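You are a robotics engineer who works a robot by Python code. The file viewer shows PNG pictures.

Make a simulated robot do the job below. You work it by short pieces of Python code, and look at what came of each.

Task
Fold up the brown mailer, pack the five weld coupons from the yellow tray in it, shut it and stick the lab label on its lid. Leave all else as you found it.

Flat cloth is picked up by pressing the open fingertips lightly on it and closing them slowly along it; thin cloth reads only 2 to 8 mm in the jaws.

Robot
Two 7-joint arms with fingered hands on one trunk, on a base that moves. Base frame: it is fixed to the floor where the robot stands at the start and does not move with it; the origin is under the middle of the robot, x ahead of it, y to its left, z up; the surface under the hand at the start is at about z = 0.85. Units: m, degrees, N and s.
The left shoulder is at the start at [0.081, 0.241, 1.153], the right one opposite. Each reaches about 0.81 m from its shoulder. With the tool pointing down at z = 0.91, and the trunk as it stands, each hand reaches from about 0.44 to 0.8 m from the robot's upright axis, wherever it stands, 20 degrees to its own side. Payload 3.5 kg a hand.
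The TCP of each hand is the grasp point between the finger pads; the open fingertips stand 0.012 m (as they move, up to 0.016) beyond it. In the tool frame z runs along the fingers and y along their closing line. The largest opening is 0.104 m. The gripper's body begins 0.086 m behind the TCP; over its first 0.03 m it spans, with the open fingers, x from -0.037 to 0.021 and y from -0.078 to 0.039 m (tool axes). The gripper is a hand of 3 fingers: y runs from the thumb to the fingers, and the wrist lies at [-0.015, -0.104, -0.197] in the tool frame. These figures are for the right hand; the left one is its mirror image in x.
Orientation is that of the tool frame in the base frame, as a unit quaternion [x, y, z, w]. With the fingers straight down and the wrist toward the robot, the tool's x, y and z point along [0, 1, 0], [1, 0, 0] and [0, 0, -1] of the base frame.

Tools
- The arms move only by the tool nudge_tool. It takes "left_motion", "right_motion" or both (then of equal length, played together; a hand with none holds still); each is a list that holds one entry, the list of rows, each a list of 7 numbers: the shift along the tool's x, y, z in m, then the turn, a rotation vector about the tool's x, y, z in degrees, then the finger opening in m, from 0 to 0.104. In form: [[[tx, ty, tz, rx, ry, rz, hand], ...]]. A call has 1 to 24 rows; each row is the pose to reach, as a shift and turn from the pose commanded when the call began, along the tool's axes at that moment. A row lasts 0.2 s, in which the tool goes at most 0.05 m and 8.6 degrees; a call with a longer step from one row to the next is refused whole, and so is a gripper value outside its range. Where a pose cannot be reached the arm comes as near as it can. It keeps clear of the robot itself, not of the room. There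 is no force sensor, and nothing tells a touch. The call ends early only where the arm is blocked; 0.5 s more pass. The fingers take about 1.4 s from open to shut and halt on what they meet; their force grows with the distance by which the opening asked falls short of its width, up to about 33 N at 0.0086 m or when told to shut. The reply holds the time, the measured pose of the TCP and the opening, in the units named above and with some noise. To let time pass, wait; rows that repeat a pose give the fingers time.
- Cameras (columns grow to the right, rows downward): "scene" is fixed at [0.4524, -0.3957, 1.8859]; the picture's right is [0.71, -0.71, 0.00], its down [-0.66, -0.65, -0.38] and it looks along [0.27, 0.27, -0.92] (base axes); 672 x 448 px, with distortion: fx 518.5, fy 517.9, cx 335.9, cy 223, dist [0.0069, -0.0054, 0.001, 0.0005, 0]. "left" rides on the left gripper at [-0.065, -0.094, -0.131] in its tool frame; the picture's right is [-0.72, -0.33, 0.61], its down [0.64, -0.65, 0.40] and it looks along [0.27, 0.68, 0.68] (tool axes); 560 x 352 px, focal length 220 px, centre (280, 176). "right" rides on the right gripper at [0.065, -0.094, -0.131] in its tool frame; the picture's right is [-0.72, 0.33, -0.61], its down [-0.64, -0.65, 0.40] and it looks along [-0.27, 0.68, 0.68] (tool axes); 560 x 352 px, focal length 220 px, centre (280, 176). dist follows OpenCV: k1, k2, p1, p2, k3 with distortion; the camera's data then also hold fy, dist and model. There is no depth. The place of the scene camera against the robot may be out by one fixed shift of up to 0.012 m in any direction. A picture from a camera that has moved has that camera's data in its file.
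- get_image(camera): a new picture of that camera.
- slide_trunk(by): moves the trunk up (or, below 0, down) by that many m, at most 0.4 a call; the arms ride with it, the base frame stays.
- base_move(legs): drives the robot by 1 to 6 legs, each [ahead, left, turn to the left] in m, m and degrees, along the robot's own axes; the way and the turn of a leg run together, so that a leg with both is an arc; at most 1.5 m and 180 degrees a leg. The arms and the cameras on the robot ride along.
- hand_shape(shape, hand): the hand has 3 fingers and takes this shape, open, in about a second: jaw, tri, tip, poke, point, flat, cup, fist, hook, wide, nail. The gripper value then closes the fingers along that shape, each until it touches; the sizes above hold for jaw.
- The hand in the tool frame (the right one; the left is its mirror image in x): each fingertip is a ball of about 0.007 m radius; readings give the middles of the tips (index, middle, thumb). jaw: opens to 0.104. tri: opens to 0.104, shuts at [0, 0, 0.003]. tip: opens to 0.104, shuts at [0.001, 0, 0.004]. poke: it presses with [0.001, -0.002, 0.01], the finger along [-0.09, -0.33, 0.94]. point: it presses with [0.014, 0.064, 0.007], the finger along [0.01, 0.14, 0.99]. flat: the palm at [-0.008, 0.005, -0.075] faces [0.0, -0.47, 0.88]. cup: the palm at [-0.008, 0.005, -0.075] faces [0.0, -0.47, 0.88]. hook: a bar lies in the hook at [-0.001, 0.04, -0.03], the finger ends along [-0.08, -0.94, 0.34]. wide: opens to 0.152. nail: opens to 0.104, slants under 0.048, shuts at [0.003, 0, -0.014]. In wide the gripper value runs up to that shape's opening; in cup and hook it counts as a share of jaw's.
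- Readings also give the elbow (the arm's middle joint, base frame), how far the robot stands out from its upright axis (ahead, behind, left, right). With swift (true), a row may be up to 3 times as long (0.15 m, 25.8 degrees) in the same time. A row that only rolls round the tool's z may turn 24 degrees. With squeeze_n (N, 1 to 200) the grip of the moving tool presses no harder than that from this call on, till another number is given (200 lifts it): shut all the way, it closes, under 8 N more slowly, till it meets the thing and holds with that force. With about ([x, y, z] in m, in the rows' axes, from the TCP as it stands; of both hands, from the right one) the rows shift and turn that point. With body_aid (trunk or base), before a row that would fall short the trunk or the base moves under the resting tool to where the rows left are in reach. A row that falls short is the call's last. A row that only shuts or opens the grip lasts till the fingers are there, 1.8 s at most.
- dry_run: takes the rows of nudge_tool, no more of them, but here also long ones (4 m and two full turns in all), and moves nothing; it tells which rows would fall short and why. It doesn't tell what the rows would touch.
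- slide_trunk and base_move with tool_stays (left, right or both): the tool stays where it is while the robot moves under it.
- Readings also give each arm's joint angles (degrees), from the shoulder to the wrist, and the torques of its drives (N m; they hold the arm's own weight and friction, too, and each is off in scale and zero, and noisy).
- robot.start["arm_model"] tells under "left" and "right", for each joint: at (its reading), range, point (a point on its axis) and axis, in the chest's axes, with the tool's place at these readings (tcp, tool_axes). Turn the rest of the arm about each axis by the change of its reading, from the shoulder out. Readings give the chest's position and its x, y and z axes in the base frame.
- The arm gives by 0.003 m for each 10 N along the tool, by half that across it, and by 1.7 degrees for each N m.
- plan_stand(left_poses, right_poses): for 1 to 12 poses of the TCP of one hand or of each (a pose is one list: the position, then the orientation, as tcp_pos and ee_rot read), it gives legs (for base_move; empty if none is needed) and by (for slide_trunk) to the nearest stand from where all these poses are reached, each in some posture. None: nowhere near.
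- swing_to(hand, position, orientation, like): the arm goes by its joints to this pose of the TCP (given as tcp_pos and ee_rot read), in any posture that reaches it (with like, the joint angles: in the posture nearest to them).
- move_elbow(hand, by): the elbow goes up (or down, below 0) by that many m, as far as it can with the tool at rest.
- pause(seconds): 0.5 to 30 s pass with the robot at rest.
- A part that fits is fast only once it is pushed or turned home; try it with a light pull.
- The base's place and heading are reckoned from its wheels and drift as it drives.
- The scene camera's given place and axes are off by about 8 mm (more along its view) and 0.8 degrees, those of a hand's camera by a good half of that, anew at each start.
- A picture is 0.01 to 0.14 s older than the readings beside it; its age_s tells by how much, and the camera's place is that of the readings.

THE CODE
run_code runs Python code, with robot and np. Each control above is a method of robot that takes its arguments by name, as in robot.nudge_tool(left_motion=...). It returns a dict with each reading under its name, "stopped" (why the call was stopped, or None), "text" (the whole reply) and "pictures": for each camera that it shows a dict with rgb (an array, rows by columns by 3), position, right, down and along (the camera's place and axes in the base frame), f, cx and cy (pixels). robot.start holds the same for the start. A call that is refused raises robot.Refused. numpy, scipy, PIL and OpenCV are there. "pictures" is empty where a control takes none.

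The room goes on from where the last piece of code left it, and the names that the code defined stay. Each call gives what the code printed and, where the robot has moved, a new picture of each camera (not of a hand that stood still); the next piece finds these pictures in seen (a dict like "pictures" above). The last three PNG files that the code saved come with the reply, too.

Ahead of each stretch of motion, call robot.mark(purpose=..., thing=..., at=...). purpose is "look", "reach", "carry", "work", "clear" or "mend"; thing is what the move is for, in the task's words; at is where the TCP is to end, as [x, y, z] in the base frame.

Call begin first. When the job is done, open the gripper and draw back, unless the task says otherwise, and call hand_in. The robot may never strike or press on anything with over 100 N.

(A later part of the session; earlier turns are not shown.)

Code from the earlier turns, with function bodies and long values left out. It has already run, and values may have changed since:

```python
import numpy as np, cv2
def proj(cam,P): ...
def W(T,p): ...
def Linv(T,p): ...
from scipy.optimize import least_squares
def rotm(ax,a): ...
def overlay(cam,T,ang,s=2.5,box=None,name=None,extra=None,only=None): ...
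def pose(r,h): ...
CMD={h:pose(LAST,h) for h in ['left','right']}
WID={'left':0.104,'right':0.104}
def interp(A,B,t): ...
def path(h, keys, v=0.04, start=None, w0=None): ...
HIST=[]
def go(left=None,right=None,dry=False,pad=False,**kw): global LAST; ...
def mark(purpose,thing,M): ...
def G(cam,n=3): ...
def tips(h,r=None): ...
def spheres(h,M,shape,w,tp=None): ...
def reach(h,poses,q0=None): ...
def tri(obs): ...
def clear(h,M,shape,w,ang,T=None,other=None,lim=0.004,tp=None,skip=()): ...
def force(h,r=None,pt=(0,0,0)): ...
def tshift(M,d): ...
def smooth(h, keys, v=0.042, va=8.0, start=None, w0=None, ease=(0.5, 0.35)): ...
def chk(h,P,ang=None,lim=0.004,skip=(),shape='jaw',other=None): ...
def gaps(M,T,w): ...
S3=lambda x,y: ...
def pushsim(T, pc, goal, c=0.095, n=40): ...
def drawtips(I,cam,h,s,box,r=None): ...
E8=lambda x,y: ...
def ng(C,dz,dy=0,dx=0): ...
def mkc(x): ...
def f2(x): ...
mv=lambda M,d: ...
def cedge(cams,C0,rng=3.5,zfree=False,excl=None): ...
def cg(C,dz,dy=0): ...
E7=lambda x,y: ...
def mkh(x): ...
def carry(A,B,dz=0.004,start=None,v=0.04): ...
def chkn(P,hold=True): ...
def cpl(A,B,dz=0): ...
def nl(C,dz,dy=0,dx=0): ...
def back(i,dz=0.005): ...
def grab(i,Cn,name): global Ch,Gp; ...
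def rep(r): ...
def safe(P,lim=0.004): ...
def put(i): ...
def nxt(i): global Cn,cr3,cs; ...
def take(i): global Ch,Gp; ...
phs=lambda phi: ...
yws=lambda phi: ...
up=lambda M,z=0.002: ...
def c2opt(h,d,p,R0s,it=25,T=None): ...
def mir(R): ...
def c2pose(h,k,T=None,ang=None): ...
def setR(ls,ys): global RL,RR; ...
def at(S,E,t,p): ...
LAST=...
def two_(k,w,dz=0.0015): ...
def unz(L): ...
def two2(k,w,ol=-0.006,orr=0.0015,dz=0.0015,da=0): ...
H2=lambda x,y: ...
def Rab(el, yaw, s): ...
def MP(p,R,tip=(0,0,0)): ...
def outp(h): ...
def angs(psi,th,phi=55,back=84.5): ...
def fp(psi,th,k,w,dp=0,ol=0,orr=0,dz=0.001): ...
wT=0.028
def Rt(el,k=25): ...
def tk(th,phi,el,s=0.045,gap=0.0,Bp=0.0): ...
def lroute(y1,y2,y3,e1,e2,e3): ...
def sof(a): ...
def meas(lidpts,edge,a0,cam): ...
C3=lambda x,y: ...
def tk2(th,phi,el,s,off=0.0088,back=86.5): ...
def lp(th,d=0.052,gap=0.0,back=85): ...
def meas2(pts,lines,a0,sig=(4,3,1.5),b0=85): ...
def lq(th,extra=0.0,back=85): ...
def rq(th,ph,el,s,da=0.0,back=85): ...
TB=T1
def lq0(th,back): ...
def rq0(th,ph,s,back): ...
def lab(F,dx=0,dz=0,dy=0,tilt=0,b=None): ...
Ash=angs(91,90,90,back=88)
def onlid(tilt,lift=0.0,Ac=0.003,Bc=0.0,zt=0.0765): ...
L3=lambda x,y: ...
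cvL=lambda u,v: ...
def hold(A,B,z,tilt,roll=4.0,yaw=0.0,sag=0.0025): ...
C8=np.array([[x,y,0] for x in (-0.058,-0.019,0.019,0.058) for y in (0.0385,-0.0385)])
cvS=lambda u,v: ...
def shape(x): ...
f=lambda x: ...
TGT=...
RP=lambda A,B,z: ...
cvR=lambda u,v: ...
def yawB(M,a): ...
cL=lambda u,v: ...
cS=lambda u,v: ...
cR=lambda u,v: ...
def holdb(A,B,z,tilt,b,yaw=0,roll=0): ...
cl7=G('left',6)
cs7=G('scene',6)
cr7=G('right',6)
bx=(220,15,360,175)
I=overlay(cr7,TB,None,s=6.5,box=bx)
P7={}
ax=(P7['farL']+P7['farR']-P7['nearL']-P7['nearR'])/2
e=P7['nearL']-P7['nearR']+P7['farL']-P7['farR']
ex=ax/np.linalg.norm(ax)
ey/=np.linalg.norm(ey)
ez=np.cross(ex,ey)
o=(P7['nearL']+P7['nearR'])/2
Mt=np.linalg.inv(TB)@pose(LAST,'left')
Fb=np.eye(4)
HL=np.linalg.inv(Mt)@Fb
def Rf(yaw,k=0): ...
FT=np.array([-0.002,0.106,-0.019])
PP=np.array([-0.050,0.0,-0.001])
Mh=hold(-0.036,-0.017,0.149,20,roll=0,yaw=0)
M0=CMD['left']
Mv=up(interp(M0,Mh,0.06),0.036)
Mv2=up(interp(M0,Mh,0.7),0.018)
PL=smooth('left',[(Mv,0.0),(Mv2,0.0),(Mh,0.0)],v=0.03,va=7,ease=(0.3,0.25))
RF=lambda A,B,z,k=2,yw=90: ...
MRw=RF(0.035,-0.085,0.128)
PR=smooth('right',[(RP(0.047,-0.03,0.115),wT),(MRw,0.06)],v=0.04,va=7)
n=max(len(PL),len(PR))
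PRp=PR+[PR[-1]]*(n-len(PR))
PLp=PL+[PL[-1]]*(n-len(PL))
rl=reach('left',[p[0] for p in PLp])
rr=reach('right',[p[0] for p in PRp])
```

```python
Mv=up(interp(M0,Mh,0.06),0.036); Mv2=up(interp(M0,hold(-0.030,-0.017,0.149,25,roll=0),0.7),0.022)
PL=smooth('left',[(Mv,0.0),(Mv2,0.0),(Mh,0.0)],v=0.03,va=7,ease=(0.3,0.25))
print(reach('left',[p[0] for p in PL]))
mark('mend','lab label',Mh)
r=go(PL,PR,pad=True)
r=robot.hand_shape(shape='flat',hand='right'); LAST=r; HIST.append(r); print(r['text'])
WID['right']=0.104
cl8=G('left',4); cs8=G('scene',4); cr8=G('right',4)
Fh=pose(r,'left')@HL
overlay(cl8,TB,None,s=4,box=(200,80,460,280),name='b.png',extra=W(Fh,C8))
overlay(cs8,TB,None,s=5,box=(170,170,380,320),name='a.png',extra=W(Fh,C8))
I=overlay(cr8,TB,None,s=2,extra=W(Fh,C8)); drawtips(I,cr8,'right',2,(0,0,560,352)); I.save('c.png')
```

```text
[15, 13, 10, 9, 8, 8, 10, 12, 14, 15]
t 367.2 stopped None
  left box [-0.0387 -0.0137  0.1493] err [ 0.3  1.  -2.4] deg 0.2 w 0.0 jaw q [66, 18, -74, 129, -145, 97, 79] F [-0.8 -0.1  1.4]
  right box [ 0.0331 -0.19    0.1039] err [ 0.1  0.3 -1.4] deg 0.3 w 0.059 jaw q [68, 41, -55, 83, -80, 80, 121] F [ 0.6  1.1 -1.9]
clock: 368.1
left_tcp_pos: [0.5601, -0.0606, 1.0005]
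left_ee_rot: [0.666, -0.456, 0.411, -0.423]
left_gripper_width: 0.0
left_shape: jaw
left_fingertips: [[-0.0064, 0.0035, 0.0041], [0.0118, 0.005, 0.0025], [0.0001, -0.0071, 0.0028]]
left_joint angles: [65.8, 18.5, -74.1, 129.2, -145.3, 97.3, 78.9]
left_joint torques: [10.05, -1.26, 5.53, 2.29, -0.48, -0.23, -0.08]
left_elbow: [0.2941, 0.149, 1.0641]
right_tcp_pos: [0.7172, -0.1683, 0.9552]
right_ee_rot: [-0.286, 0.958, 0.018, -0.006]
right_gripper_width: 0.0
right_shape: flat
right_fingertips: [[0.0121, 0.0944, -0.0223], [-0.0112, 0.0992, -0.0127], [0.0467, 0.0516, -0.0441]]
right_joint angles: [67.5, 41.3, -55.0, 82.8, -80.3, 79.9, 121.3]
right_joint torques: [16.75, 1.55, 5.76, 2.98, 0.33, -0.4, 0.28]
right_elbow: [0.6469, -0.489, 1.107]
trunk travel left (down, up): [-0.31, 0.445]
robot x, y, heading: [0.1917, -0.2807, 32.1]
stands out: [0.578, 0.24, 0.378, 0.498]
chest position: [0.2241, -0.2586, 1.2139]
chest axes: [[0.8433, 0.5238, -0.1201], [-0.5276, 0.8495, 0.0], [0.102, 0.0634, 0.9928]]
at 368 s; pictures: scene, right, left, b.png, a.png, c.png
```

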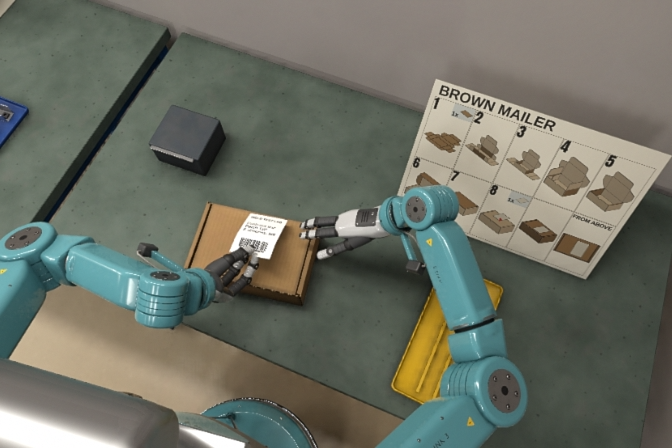

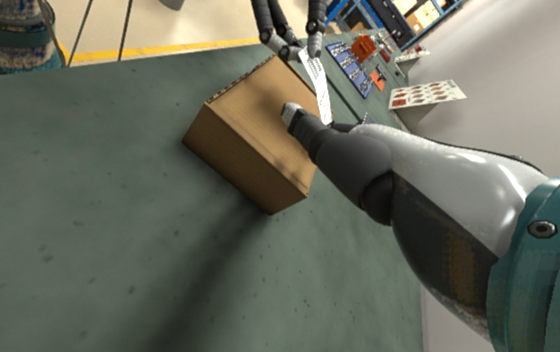

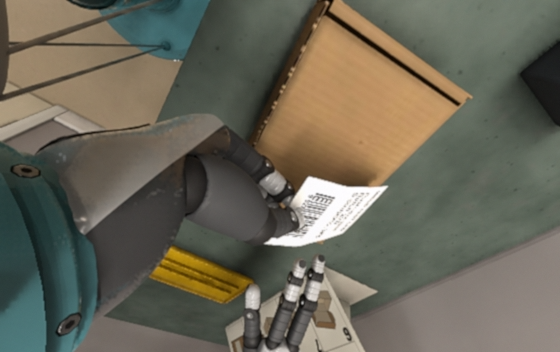

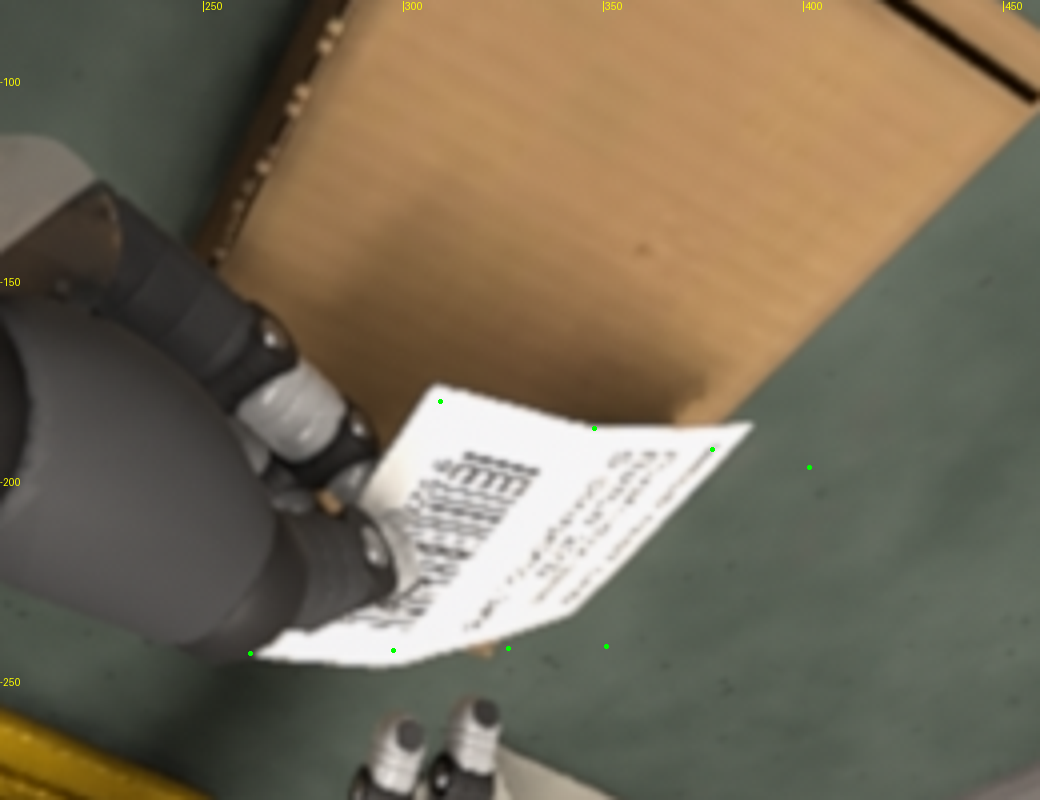

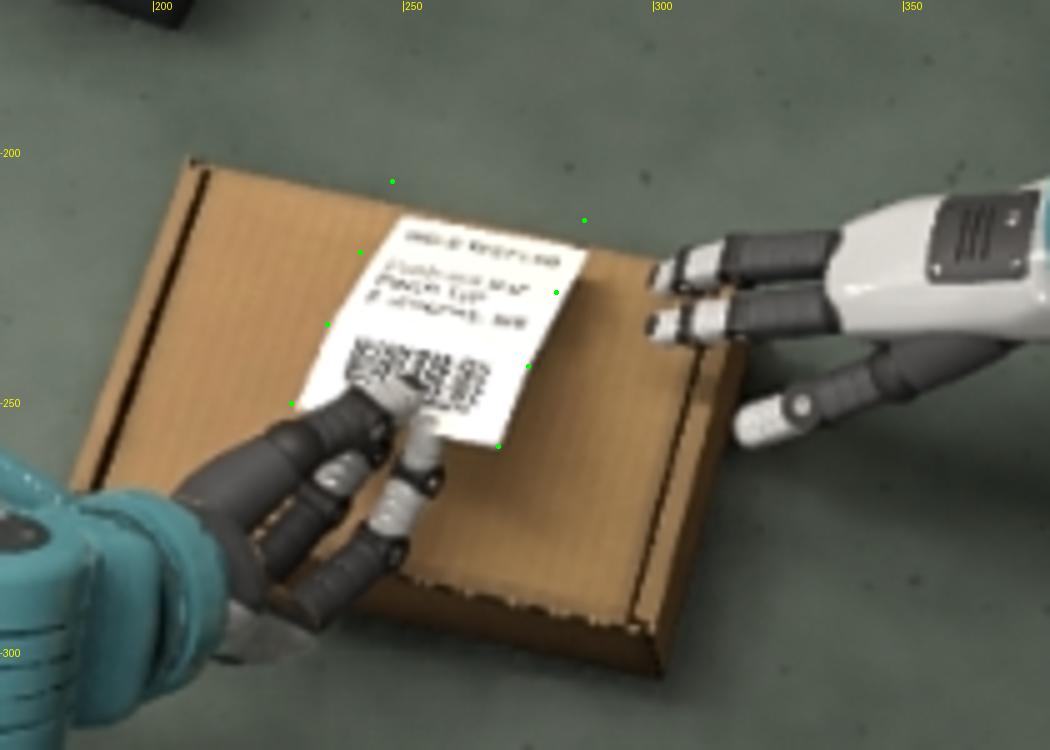

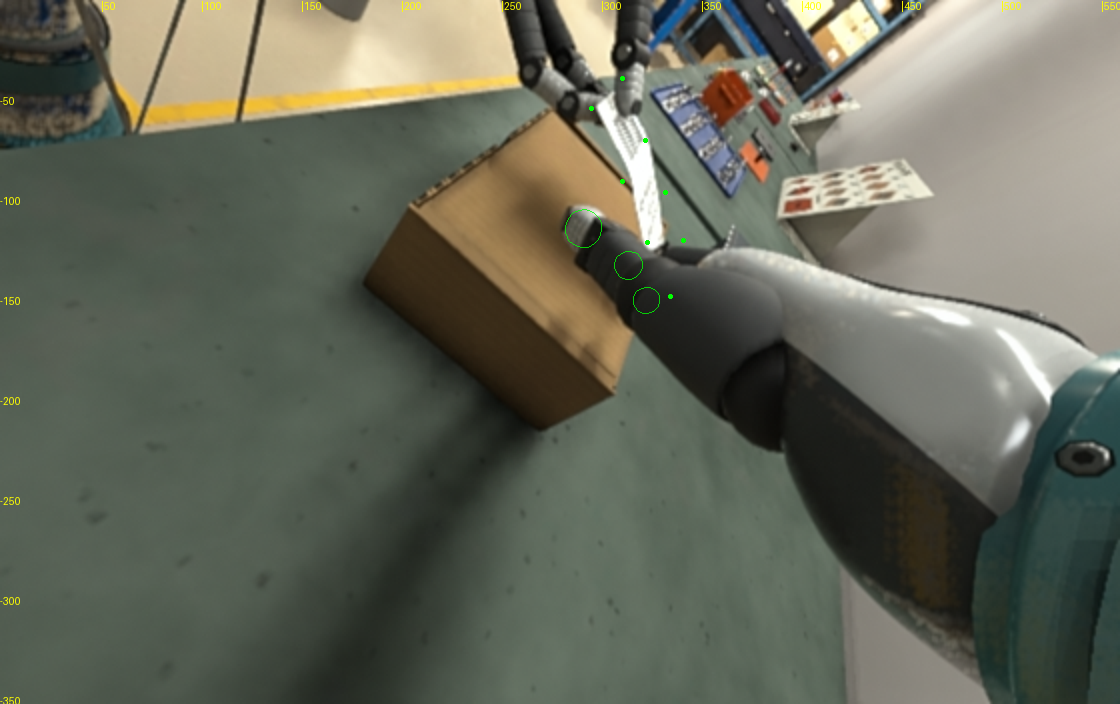

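```python
cvS5=lambda u,v:(170+(u+0.5)/5-0.5,170+(v+0.5)/5-0.5)
obs=[(cl8,0,cvL(436,383)),(cl8,1,cvL(250,657)),(cl8,2,cvL(593,426)),(cl8,3,cvL(393,667)),(cl8,6,cvL(755,422)),(cl8,7,cvL(572,613)),(cs8,0,cvS5(296,408)),(cs8,1,cvS5(501,447)),(cs8,6,cvS5(401,215)),(cs8,7,cvS5(589,251))]
so=least_squares(f,[-0.043,-0.018,0.15,0,20,0,15,5],x_scale=[.001,.001,.001,1,1,1,1,1]) if False else least_squares(lambda x:np.concatenate([proj(c,shape(x)[i])-np.array(uv) for c,i,uv in obs]),[-0.043,-0.018,0.15,0,20,0,15,5],x_scale=[.001,.001,.001,1,1,1,1,1])
print(np.round(so.x,4),np.round(so.fun,1)); print(np.round(Linv(TB,shape(so.x)),4))
print('pinch',np.round(Linv(TB,W(Fh,PP)),4),np.round(tips('left'),4))
g=robot.get_image(camera='right'); print({k:v for k,v in g.items() if 'finger' in k})
for t,z in [(35,0.102),(40,0.10),(45,0.098),(50,0.098)]:
    M=hold(-0.040,-0.017,z,t,roll=0,sag=0)
    print(t,z,reach('left',[interp(CMD['left'],M,s) for s in (.5,1)]),clear('left',M,'jaw',0.0,Ash,lim=0.014,skip=('tuck','front','LABEL')),'|',clear('left',tshift(M,(0,-0.02,0)),'jaw',0.04,Ash,lim=0.014,skip=('tuck','front','LABEL')))
```

```text
[-0.0434 -0.0159  0.1509 -0.7154 15.2808 -3.841  17.0843  0.    ] [-0.1  0.5 -0.1 -0.4 -0.2  0.2  0.6 -0.4 -0.6  0.2  0.2  0.2 -0.5  0.2 -0.7 -0.  -0.   0.2 -0.  -0.4]
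[[-0.0436  0.0225  0.1484]
 [-0.0432 -0.0543  0.1534]
 [-0.0063  0.0221  0.1382]
 [-0.0059 -0.0548  0.1432]
 [ 0.0263  0.0209  0.1175]
 [ 0.0267 -0.0559  0.1225]
 [ 0.059   0.0197  0.0969]
 [ 0.0594 -0.0571  0.1019]]
pinch [-0.0359 -0.016   0.149 ] [[-0.0344 -0.0093  0.1436]
 [-0.0422 -0.0258  0.1456]
 [-0.034  -0.0145  0.155 ]]
{}
35 0.102 [18, 23] index1|lid:11 | index1|lid:11 index2|lid:14
40 0.1 [20, 26] index1|lid:9 middle1|lid:13 index2|lid:14 | index1|lid:9 index2|lid:13 middle1|lid:13
45 0.098 [21, 29] index1|lid:7 middle1|lid:12 index2|lid:13 | index1|lid:7 middle1|lid:12 index2|lid:12
50 0.098 [22, 33] index1|lid:8 middle1|lid:13 | index1|lid:8 middle1|lid:13 index2|lid:14
at 368 s; pictures: none, as the robot has not moved
```

```python
TPR=np.array(LAST['right_fingertips'])
def Rp(yaw,k=-6,roll=None):
    R=Rf(yaw,k); d=TPR[0]-TPR[1]; fdir=np.array([0,0.88,0.47])
    from scipy.optimize import brentq
    a=brentq(lambda a:(R@rotm(fdir/np.linalg.norm(fdir),a)@d)[2],-0.9,0.9) if roll is None else np.radians(roll)
    return R@rotm(fdir/np.linalg.norm(fdir),a)
FM=lambda:(TPR[0]+TPR[1])/2
RF=lambda A,B,z,yw=98,k=-8: MP((A,B,z),Rp(yw,k),FM())
for p in [(0.037,0.0),(0.037,-0.036),(0.003,-0.025),(-0.04,0.0),(-0.04,-0.036)]:
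    M=RF(*p,0.082); print(p,reach('right',[interp(CMD['right'],M,s) for s in (.3,.6,1)]),np.round(Linv(TB,W(M,TPR)),3).tolist(),'wrist',np.round(Linv(TB,W(M,[-0.015,-0.104,-0.197])),3),'cam',np.round(Linv(TB,W(M,[0.066,-0.1,-0.137])),3))
Ka=hold(-0.035,-0.0165,0.126,22,roll=4,yaw=0.5); Kb=hold(-0.043,-0.0165,0.112,31,roll=4,yaw=0.5); Kc=hold(-0.0445,-0.0165,0.100,42,roll=4,yaw=0.5)
PL=path('left',[(Ka,0.0,0.008),(Kb,0.0,0.006),(Kc,0.0,0.005)])
chk('left',PL,Ash,skip=('LABEL','tuck','front'),lim=0.012)
MRw=RF(0.037,-0.075,0.112)
PR=smooth('right',[(MRw,0.104)],v=0.02,va=5,w0=0.104)
d=go(PL,PR,dry=True)
```

```text
(0.037, 0.0) [41, 46, 51] [[0.026, -0.007, 0.082], [0.048, 0.007, 0.082], [0.004, -0.06, 0.096]] wrist [ 0.043 -0.175  0.287] cam [ 0.002 -0.206  0.2  ]
(0.037, -0.036) [40, 45, 50] [[0.026, -0.043, 0.082], [0.048, -0.029, 0.082], [0.004, -0.096, 0.096]] wrist [ 0.043 -0.211  0.287] cam [ 0.002 -0.242  0.2  ]
(0.003, -0.025) [41, 46, 48] [[-0.008, -0.032, 0.082], [0.014, -0.018, 0.082], [-0.03, -0.085, 0.096]] wrist [ 0.009 -0.2    0.287] cam [-0.032 -0.231  0.2  ]
(-0.04, 0.0) [42, 45, 37] [[-0.051, -0.007, 0.082], [-0.029, 0.007, 0.082], [-0.073, -0.06, 0.096]] wrist [-0.034 -0.175  0.287] cam [-0.075 -0.206  0.2  ]
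(-0.04, -0.036) [42, 45, 36] [[-0.051, -0.043, 0.082], [-0.029, -0.029, 0.082], [-0.073, -0.096, 0.096]] wrist [-0.034 -0.211  0.287] cam [-0.075 -0.242  0.2  ]
0 [-0.039 -0.014  0.144] 0.0 16 
1 [-0.038 -0.014  0.136] 0.0 17 
2 [-0.038 -0.014  0.129] 0.0 18 
3 [-0.041 -0.014  0.124] 0.0 19 
4 [-0.043 -0.014  0.12 ] 0.0 20 
5 [-0.046 -0.014  0.115] 0.0 21 
6 [-0.046 -0.014  0.112] 0.0 23 
7 [-0.047 -0.014  0.108] 0.0 25 
8 [-0.047 -0.014  0.104] 0.0 28 index1|lid:12
9 rows; every row is in reach
left fingertips at the last pose, as now bent (base frame): [[0.553, -0.061, 0.946], [0.556, -0.077, 0.95], [0.56, -0.063, 0.956]]
right fingertips at the last pose, as now bent (base frame): [[0.653, -0.081, 0.962], [0.663, -0.058, 0.963], [0.662, -0.138, 0.977]]
at 368 s; pictures: scene
```

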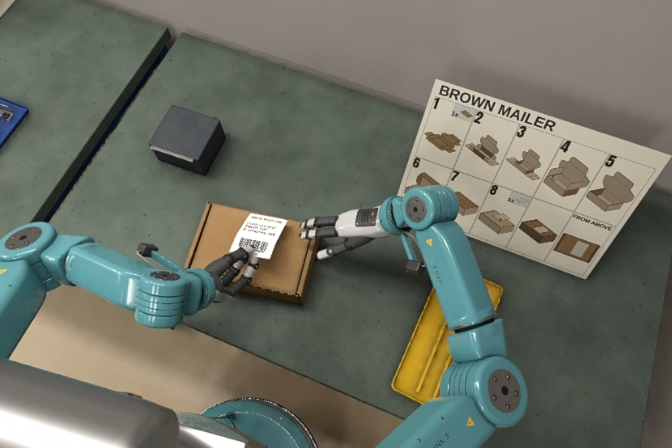

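```python
mark('mend','lab label',Kc)
r=go(PL,PR)
print(r['right_fingertips'],np.round(tips('right'),4),np.round(tips('left'),4))
cl9=G('left',4); cs9=G('scene',4); cr9=G('right',4)
overlay(cl9,TB,None,s=4,box=(200,100,460,300),name='b.png',extra=TGT)
overlay(cs9,TB,None,s=6,box=(170,180,340,320),name='a.png',extra=TGT)
overlay(cr9,TB,None,s=5,box=(200,20,400,200),name='c.png',extra=TGT)
```

```text
t 371.0 stopped None
  left box [-0.047  -0.0143  0.1012] err [ 0.1 -0.2 -2.7] deg 0.1 w 0.0 jaw q [64, 17, -67, 116, -124, 97, 72] F [-1.5  0.3  2.3]
  right box [ 0.0824 -0.1633  0.1149] err [ 1.5 -0.3 -0.2] deg 0.4 w 0.0958 flat q [71, 37, -58, 87, -92, 76, 97] F [ 0.6  0.7 -1.2]
[[0.012, 0.0963, -0.0247], [-0.0112, 0.105, -0.0194], [0.041, 0.056, -0.047]] [[ 0.0264 -0.0802  0.114 ]
 [ 0.0446 -0.0628  0.117 ]
 [ 0.0075 -0.1287  0.1299]] [[-0.0448 -0.0097  0.0946]
 [-0.0513 -0.0255  0.0969]
 [-0.0396 -0.0147  0.1047]]
at 371 s; pictures: scene, right, left, b.png, a.png, c.png
```

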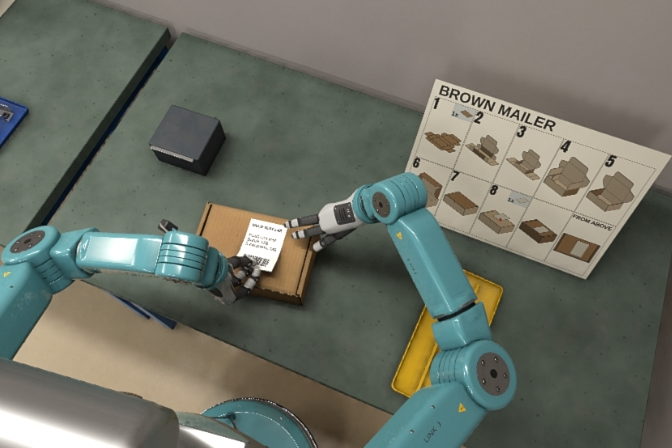

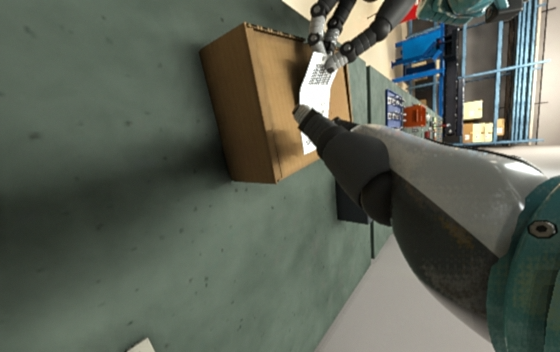

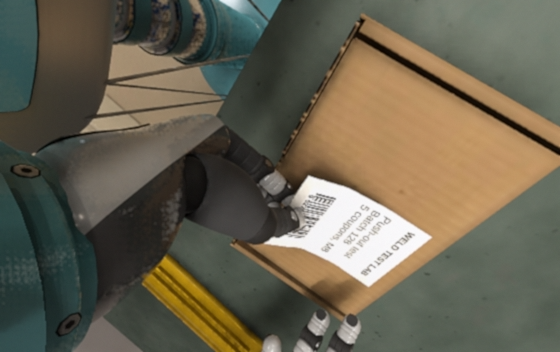

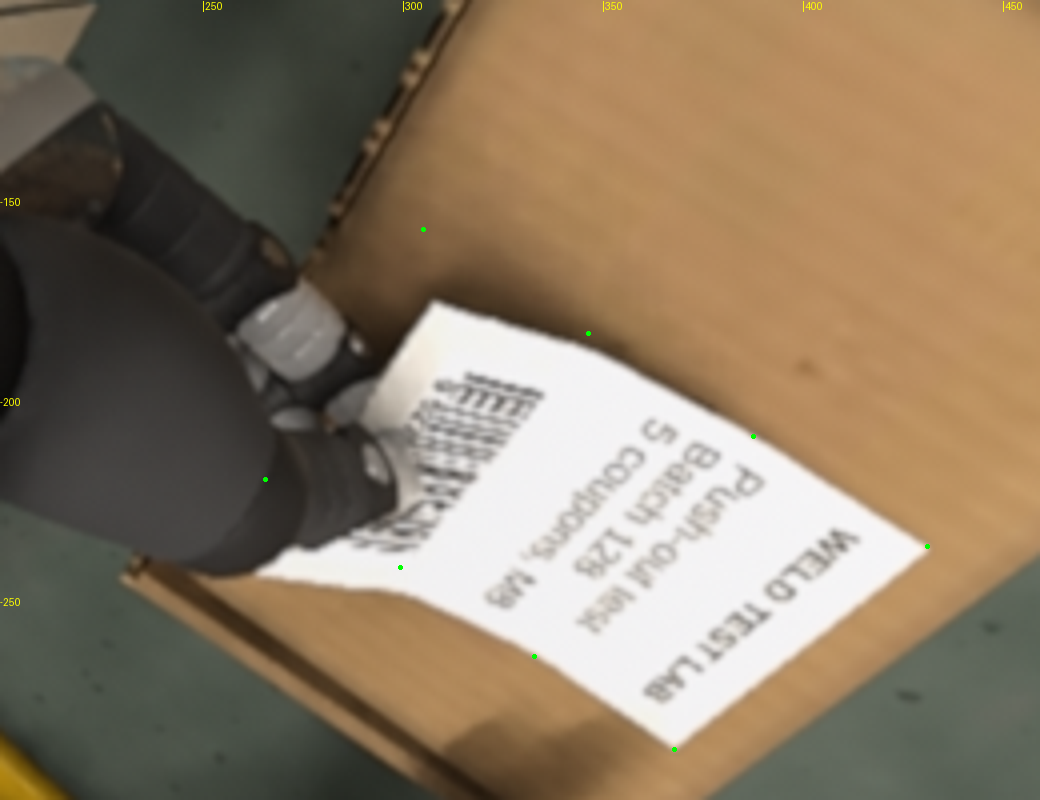

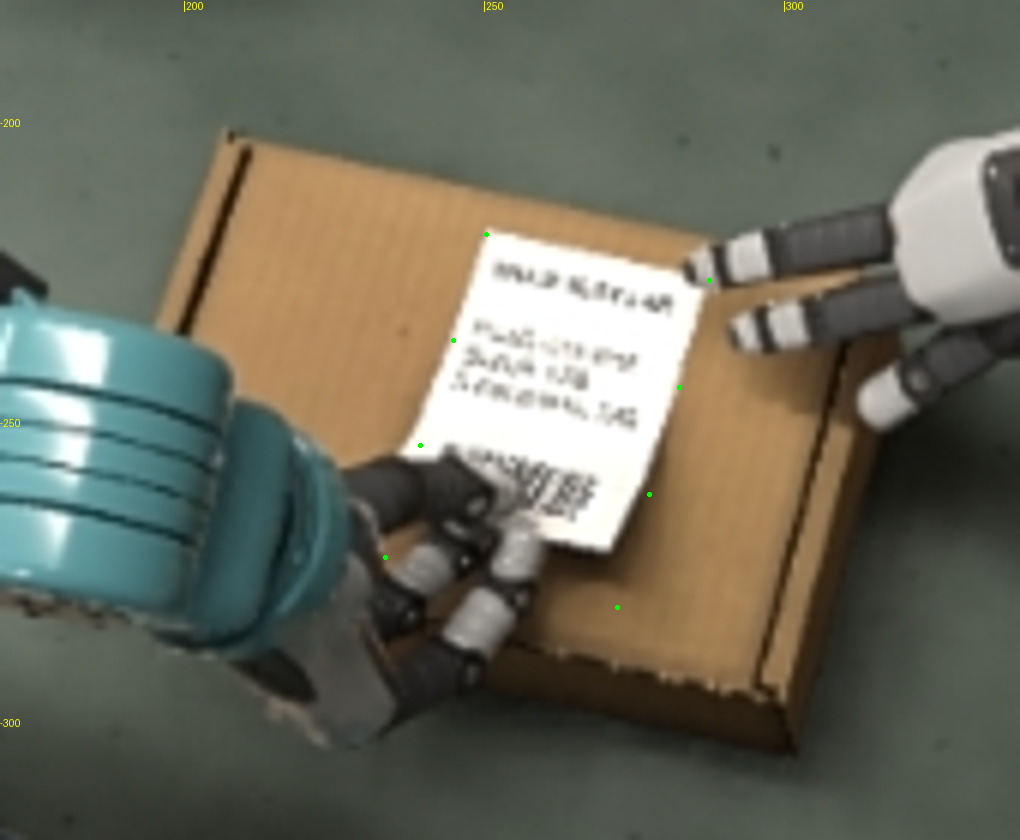

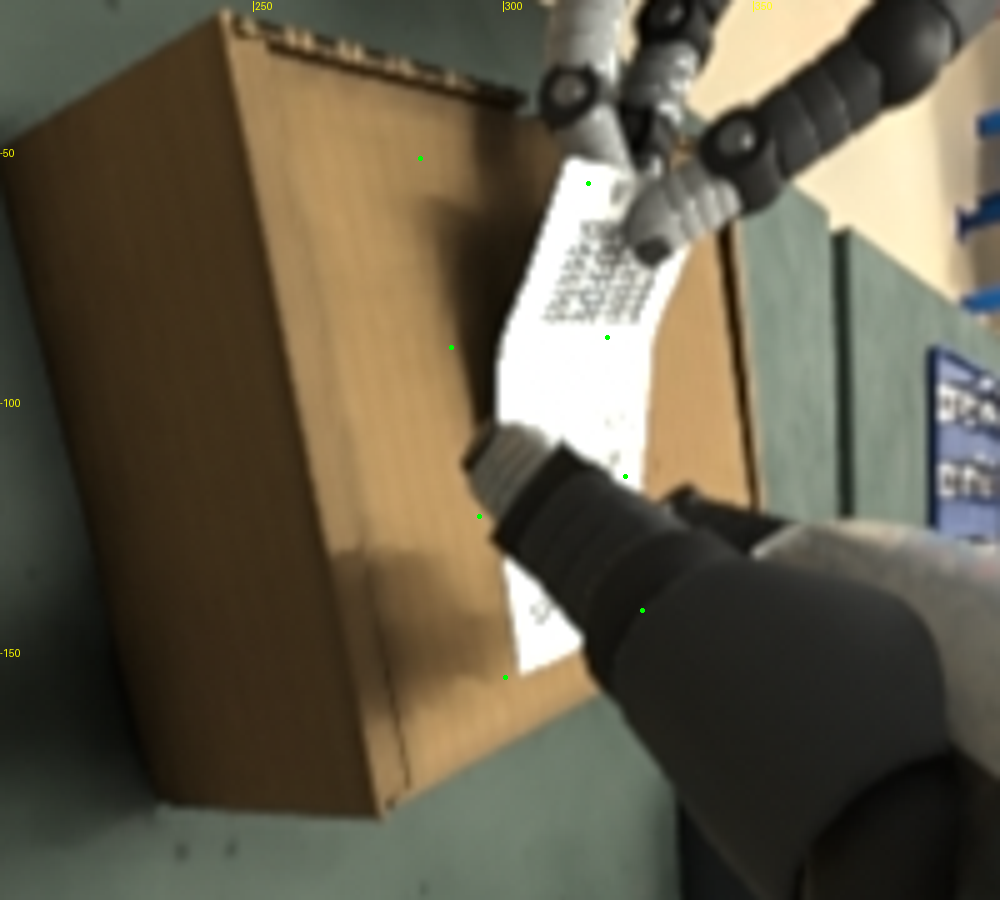

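```python
TPR=np.array([[0.012,0.0963,-0.0247],[-0.0112,0.105,-0.0194],[0.041,0.056,-0.047]])
RF=lambda A,B,z,yw=95,k=-6: MP((A,B,z),Rp(yw,k),FM())
Mp=RF(0.037,0.000,0.077)
PR=smooth('right',[(RF(0.037,-0.002,0.108),0.104),(RF(0.037,0.0,0.088),0.104)],v=0.028,ease=(0.5,0.25))
PR+=path('right',[(Mp,0.104,0.006)],start=PR[-1][0],w0=0.104)
for M,w in PR: print(np.round(Linv(TB,W(M,TPR)),3).tolist())
d=go(right=PR,dry=True)
if 'every row is in reach' in d['text']:
    mark('work','lab label',Mp)
    r=go(right=PR)
    print(r['right_fingertips'],np.round(tips('right'),4),force('right',pt=FM()))
    cl9=G('left',4); cs9=G('scene',4); cr9=G('right',4)
    overlay(cl9,TB,None,s=4,box=(200,100,460,300),name='b.png',extra=TGT)
    overlay(cs9,TB,None,s=6,box=(170,180,340,320),name='a.png',extra=TGT)
    overlay(cr9,TB,None,s=5,box=(200,0,400,200),name='c.png',extra=TGT)
```

```text
[[0.025, -0.063, 0.112], [0.044, -0.046, 0.115], [0.005, -0.111, 0.129]]
[[0.025, -0.039, 0.108], [0.045, -0.023, 0.11], [0.003, -0.085, 0.126]]
[[0.026, -0.02, 0.102], [0.047, -0.005, 0.103], [0.003, -0.066, 0.12]]
[[0.026, -0.01, 0.095], [0.047, 0.004, 0.095], [0.003, -0.055, 0.114]]
[[0.026, -0.007, 0.088], [0.048, 0.007, 0.088], [0.003, -0.052, 0.107]]
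[[0.026, -0.007, 0.083], [0.048, 0.007, 0.083], [0.003, -0.052, 0.101]]
[[0.026, -0.007, 0.077], [0.048, 0.007, 0.077], [0.003, -0.052, 0.096]]
7 rows; every row is in reach
right fingertips at the last pose, as now bent (base frame): [[0.611, -0.019, 0.928], [0.62, 0.005, 0.928], [0.616, -0.07, 0.946]]
t 372.9 stopped None
  left box [-0.0474 -0.0146  0.1013] err [-0.2 -0.4 -2.6] deg 0.1 w 0.0 jaw q [64, 17, -67, 116, -124, 97, 72] F [-0.6 -0.   1.1]
  right box [ 0.0686 -0.0999  0.0693] err [ 1.1 -1.8  0.7] deg 0.8 w 0.0958 flat q [69, 28, -62, 81, -96, 72, 112] F [ 1.5  0.9 -6.2]
[[0.0117, 0.0963, -0.0249], [-0.0111, 0.107, -0.0206], [0.041, 0.056, -0.047]] [[ 0.0277 -0.009   0.0792]
 [ 0.0476  0.0071  0.0799]
 [ 0.0039 -0.0546  0.0973]] [ 0.9  2.2 -5. ]
at 373 s; pictures: scene, right, b.png, a.png, c.png
```

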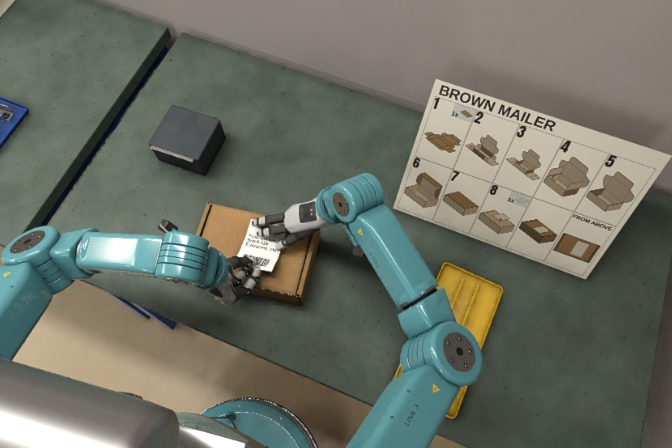

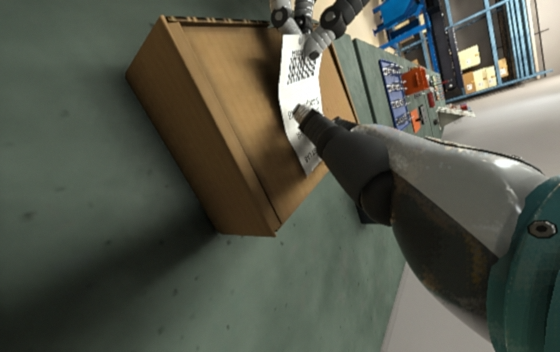

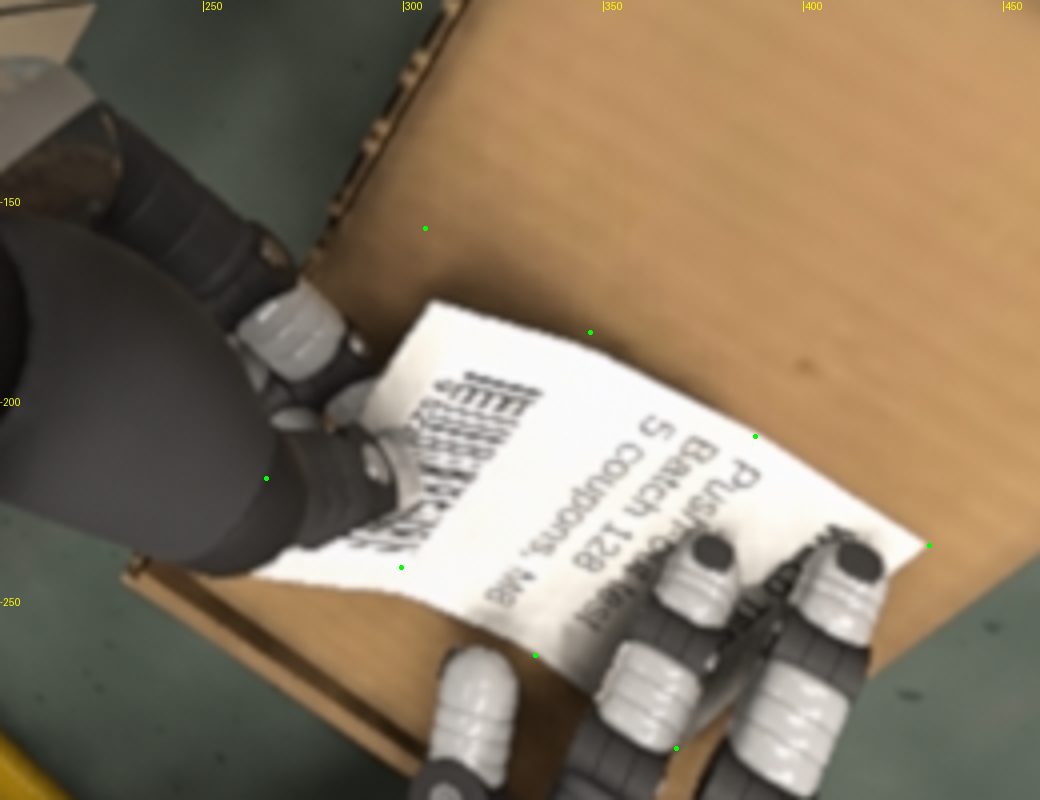

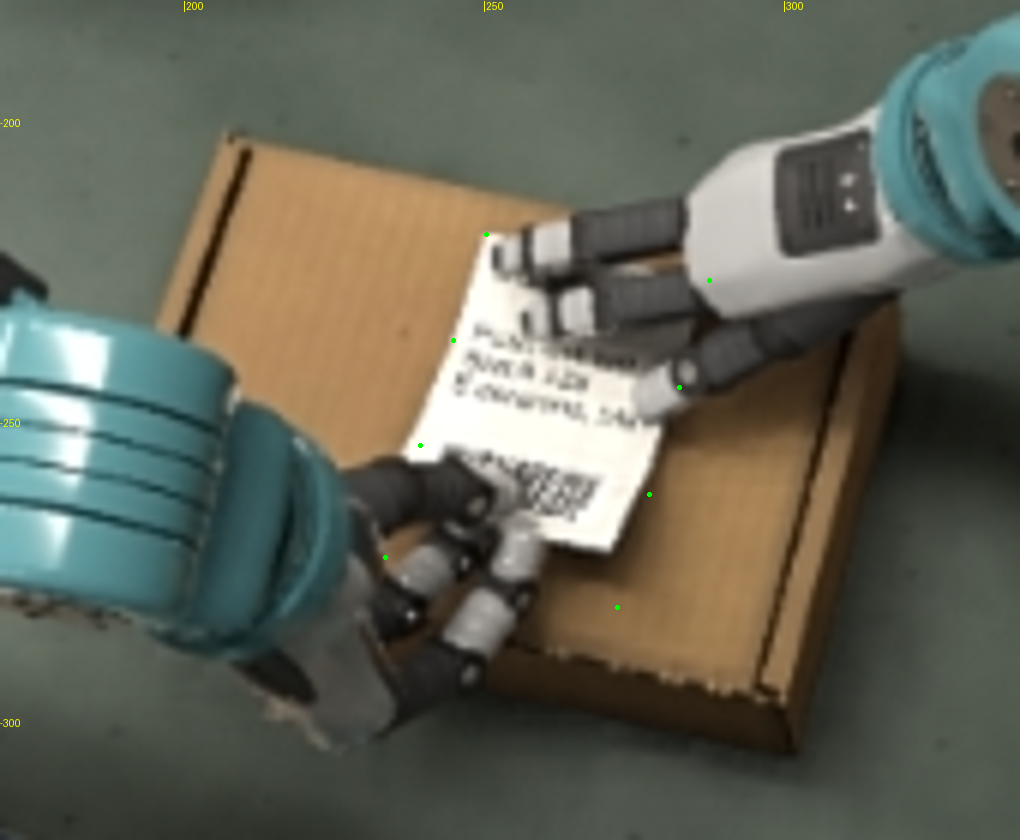

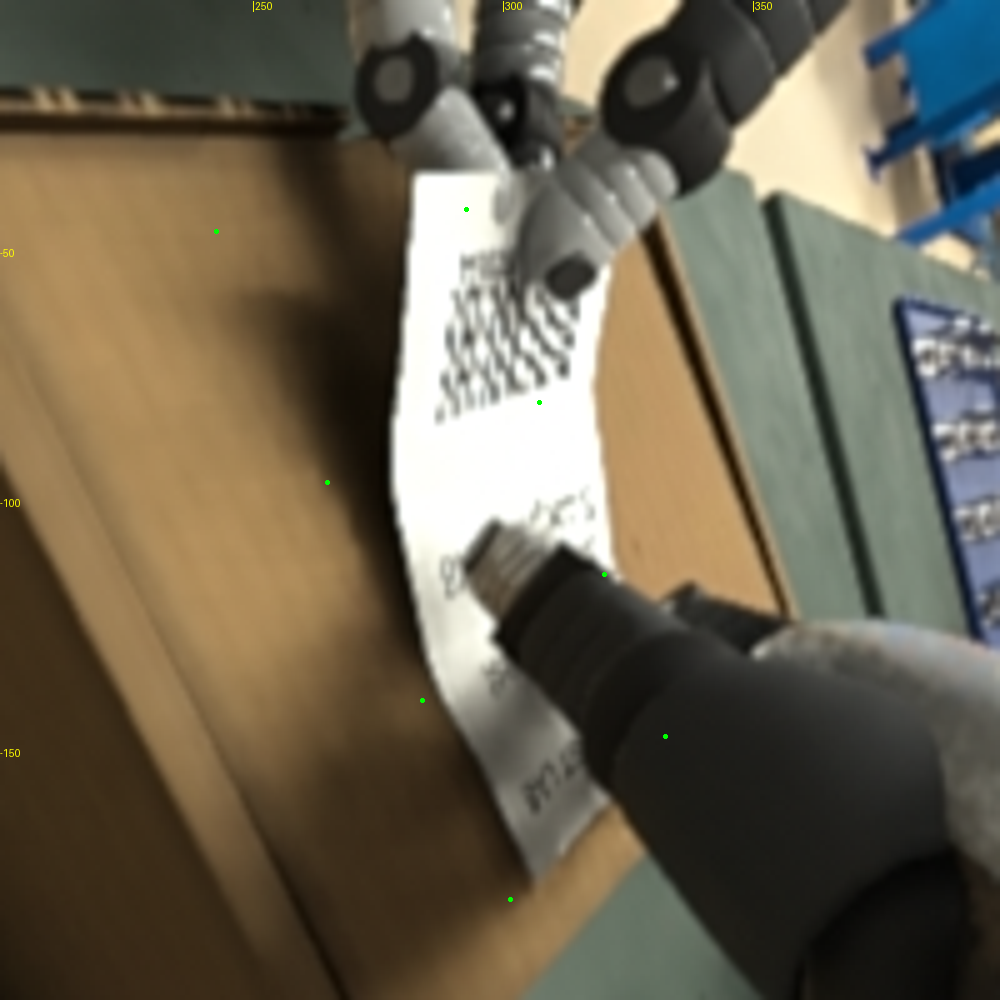

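```python
def dabs(cur,pts,zp=0.0725,zu=0.092,hold=1,zup=None):
    P=[]
    for p in pts:
        zz=p[2] if len(p)>2 else zu
        m=(np.array(cur[:2])+np.array(p[:2]))/2
        P+=[RF(*cur[:2],zu-0.003),RF(*m,max(zu,zz)+0.003),RF(*p[:2],zz-0.002),RF(*p[:2],0.079),RF(*p[:2],zp)]+[RF(*p[:2],zp)]*hold
        cur=p
    return [(M,0.104) for M in P]
PR=[(RF(0.037,0.0,0.0725),0.104)]*2+dabs((0.037,0.0),[(0.037,-0.036),(0.003,-0.036,0.096),(0.003,-0.003,0.094)])
Kd=hold(-0.0445,-0.0165,0.0955,44,roll=4,yaw=0.5)
PL=[(interp(Kc,Kd,min(1,max(0,(i-3)/5))),0.0) for i in range(len(PR))]
print(len(PR),clear('left',Kd,'jaw',0.0,Ash,lim=0.012,skip=('tuck','front','LABEL')))
PLs,RLs,_=spheres('left',Kd,'jaw',0.0)
print([round(float((np.linalg.norm(PLs[:,None]-W(M,TPR)[None],axis=2)-RLs[:,None]-0.009).min()),3) for M,w in PR])
d=go(PL,PR,dry=True)
if 'every row is in reach' in d['text']:
    mark('work','lab label',PR[-1][0])
    r=go(PL,PR)
    print(r['right_fingertips'],np.round(tips('right'),4),force('right',pt=FM()),np.round(tips('left'),4))
    cl9=G('left',4); cs9=G('scene',4); cr9=G('right',4)
    overlay(cl9,TB,None,s=4,box=(200,100,460,300),name='b.png',extra=TGT)
    overlay(cs9,TB,None,s=6,box=(170,180,340,320),name='a.png',extra=TGT)
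    overlay(cr9,TB,None,s=5,box=(200,20,400,230),name='c.png',extra=TGT)
```

```text
20 index1|lid:7 middle1|lid:11
[0.041, 0.041, 0.04, 0.051, 0.057, 0.059, 0.062, 0.062, 0.057, 0.04, 0.027, 0.032, 0.036, 0.036, 0.028, 0.018, 0.018, 0.02, 0.02, 0.02]
20 rows; every row is in reach
left fingertips at the last pose, as now bent (base frame): [[0.553, -0.061, 0.942], [0.556, -0.078, 0.944], [0.56, -0.062, 0.951]]
right fingertips at the last pose, as now bent (base frame): [[0.585, -0.039, 0.923], [0.592, -0.015, 0.924], [0.59, -0.091, 0.942]]
t 377.4 stopped None
  left box [-0.0471 -0.0146  0.097 ] err [-0.  -0.5 -2.5] deg 0.2 w 0.0 jaw q [64, 17, -67, 115, -122, 97, 72] F [-1.1 -0.4  2.6]
  right box [ 0.0349 -0.1005  0.0672] err [1.4 0.6 3.1] deg 1.3 w 0.0 flat q [66, 33, -62, 92, -97, 71, 118] F [ 0.1  1.  -9.1]
[[0.011, 0.0984, -0.0272], [-0.0111, 0.107, -0.0206], [0.041, 0.056, -0.047]] [[-0.0064 -0.0074  0.0803]
 [ 0.014   0.0064  0.0789]
 [-0.0298 -0.0554  0.0957]] [-0.3  3.3 -7.8] [[-0.0462 -0.0105  0.0894]
 [-0.0519 -0.026   0.0945]
 [-0.0406 -0.0155  0.101 ]]
at 377 s; pictures: scene, right, left, b.png, a.png, c.png
```

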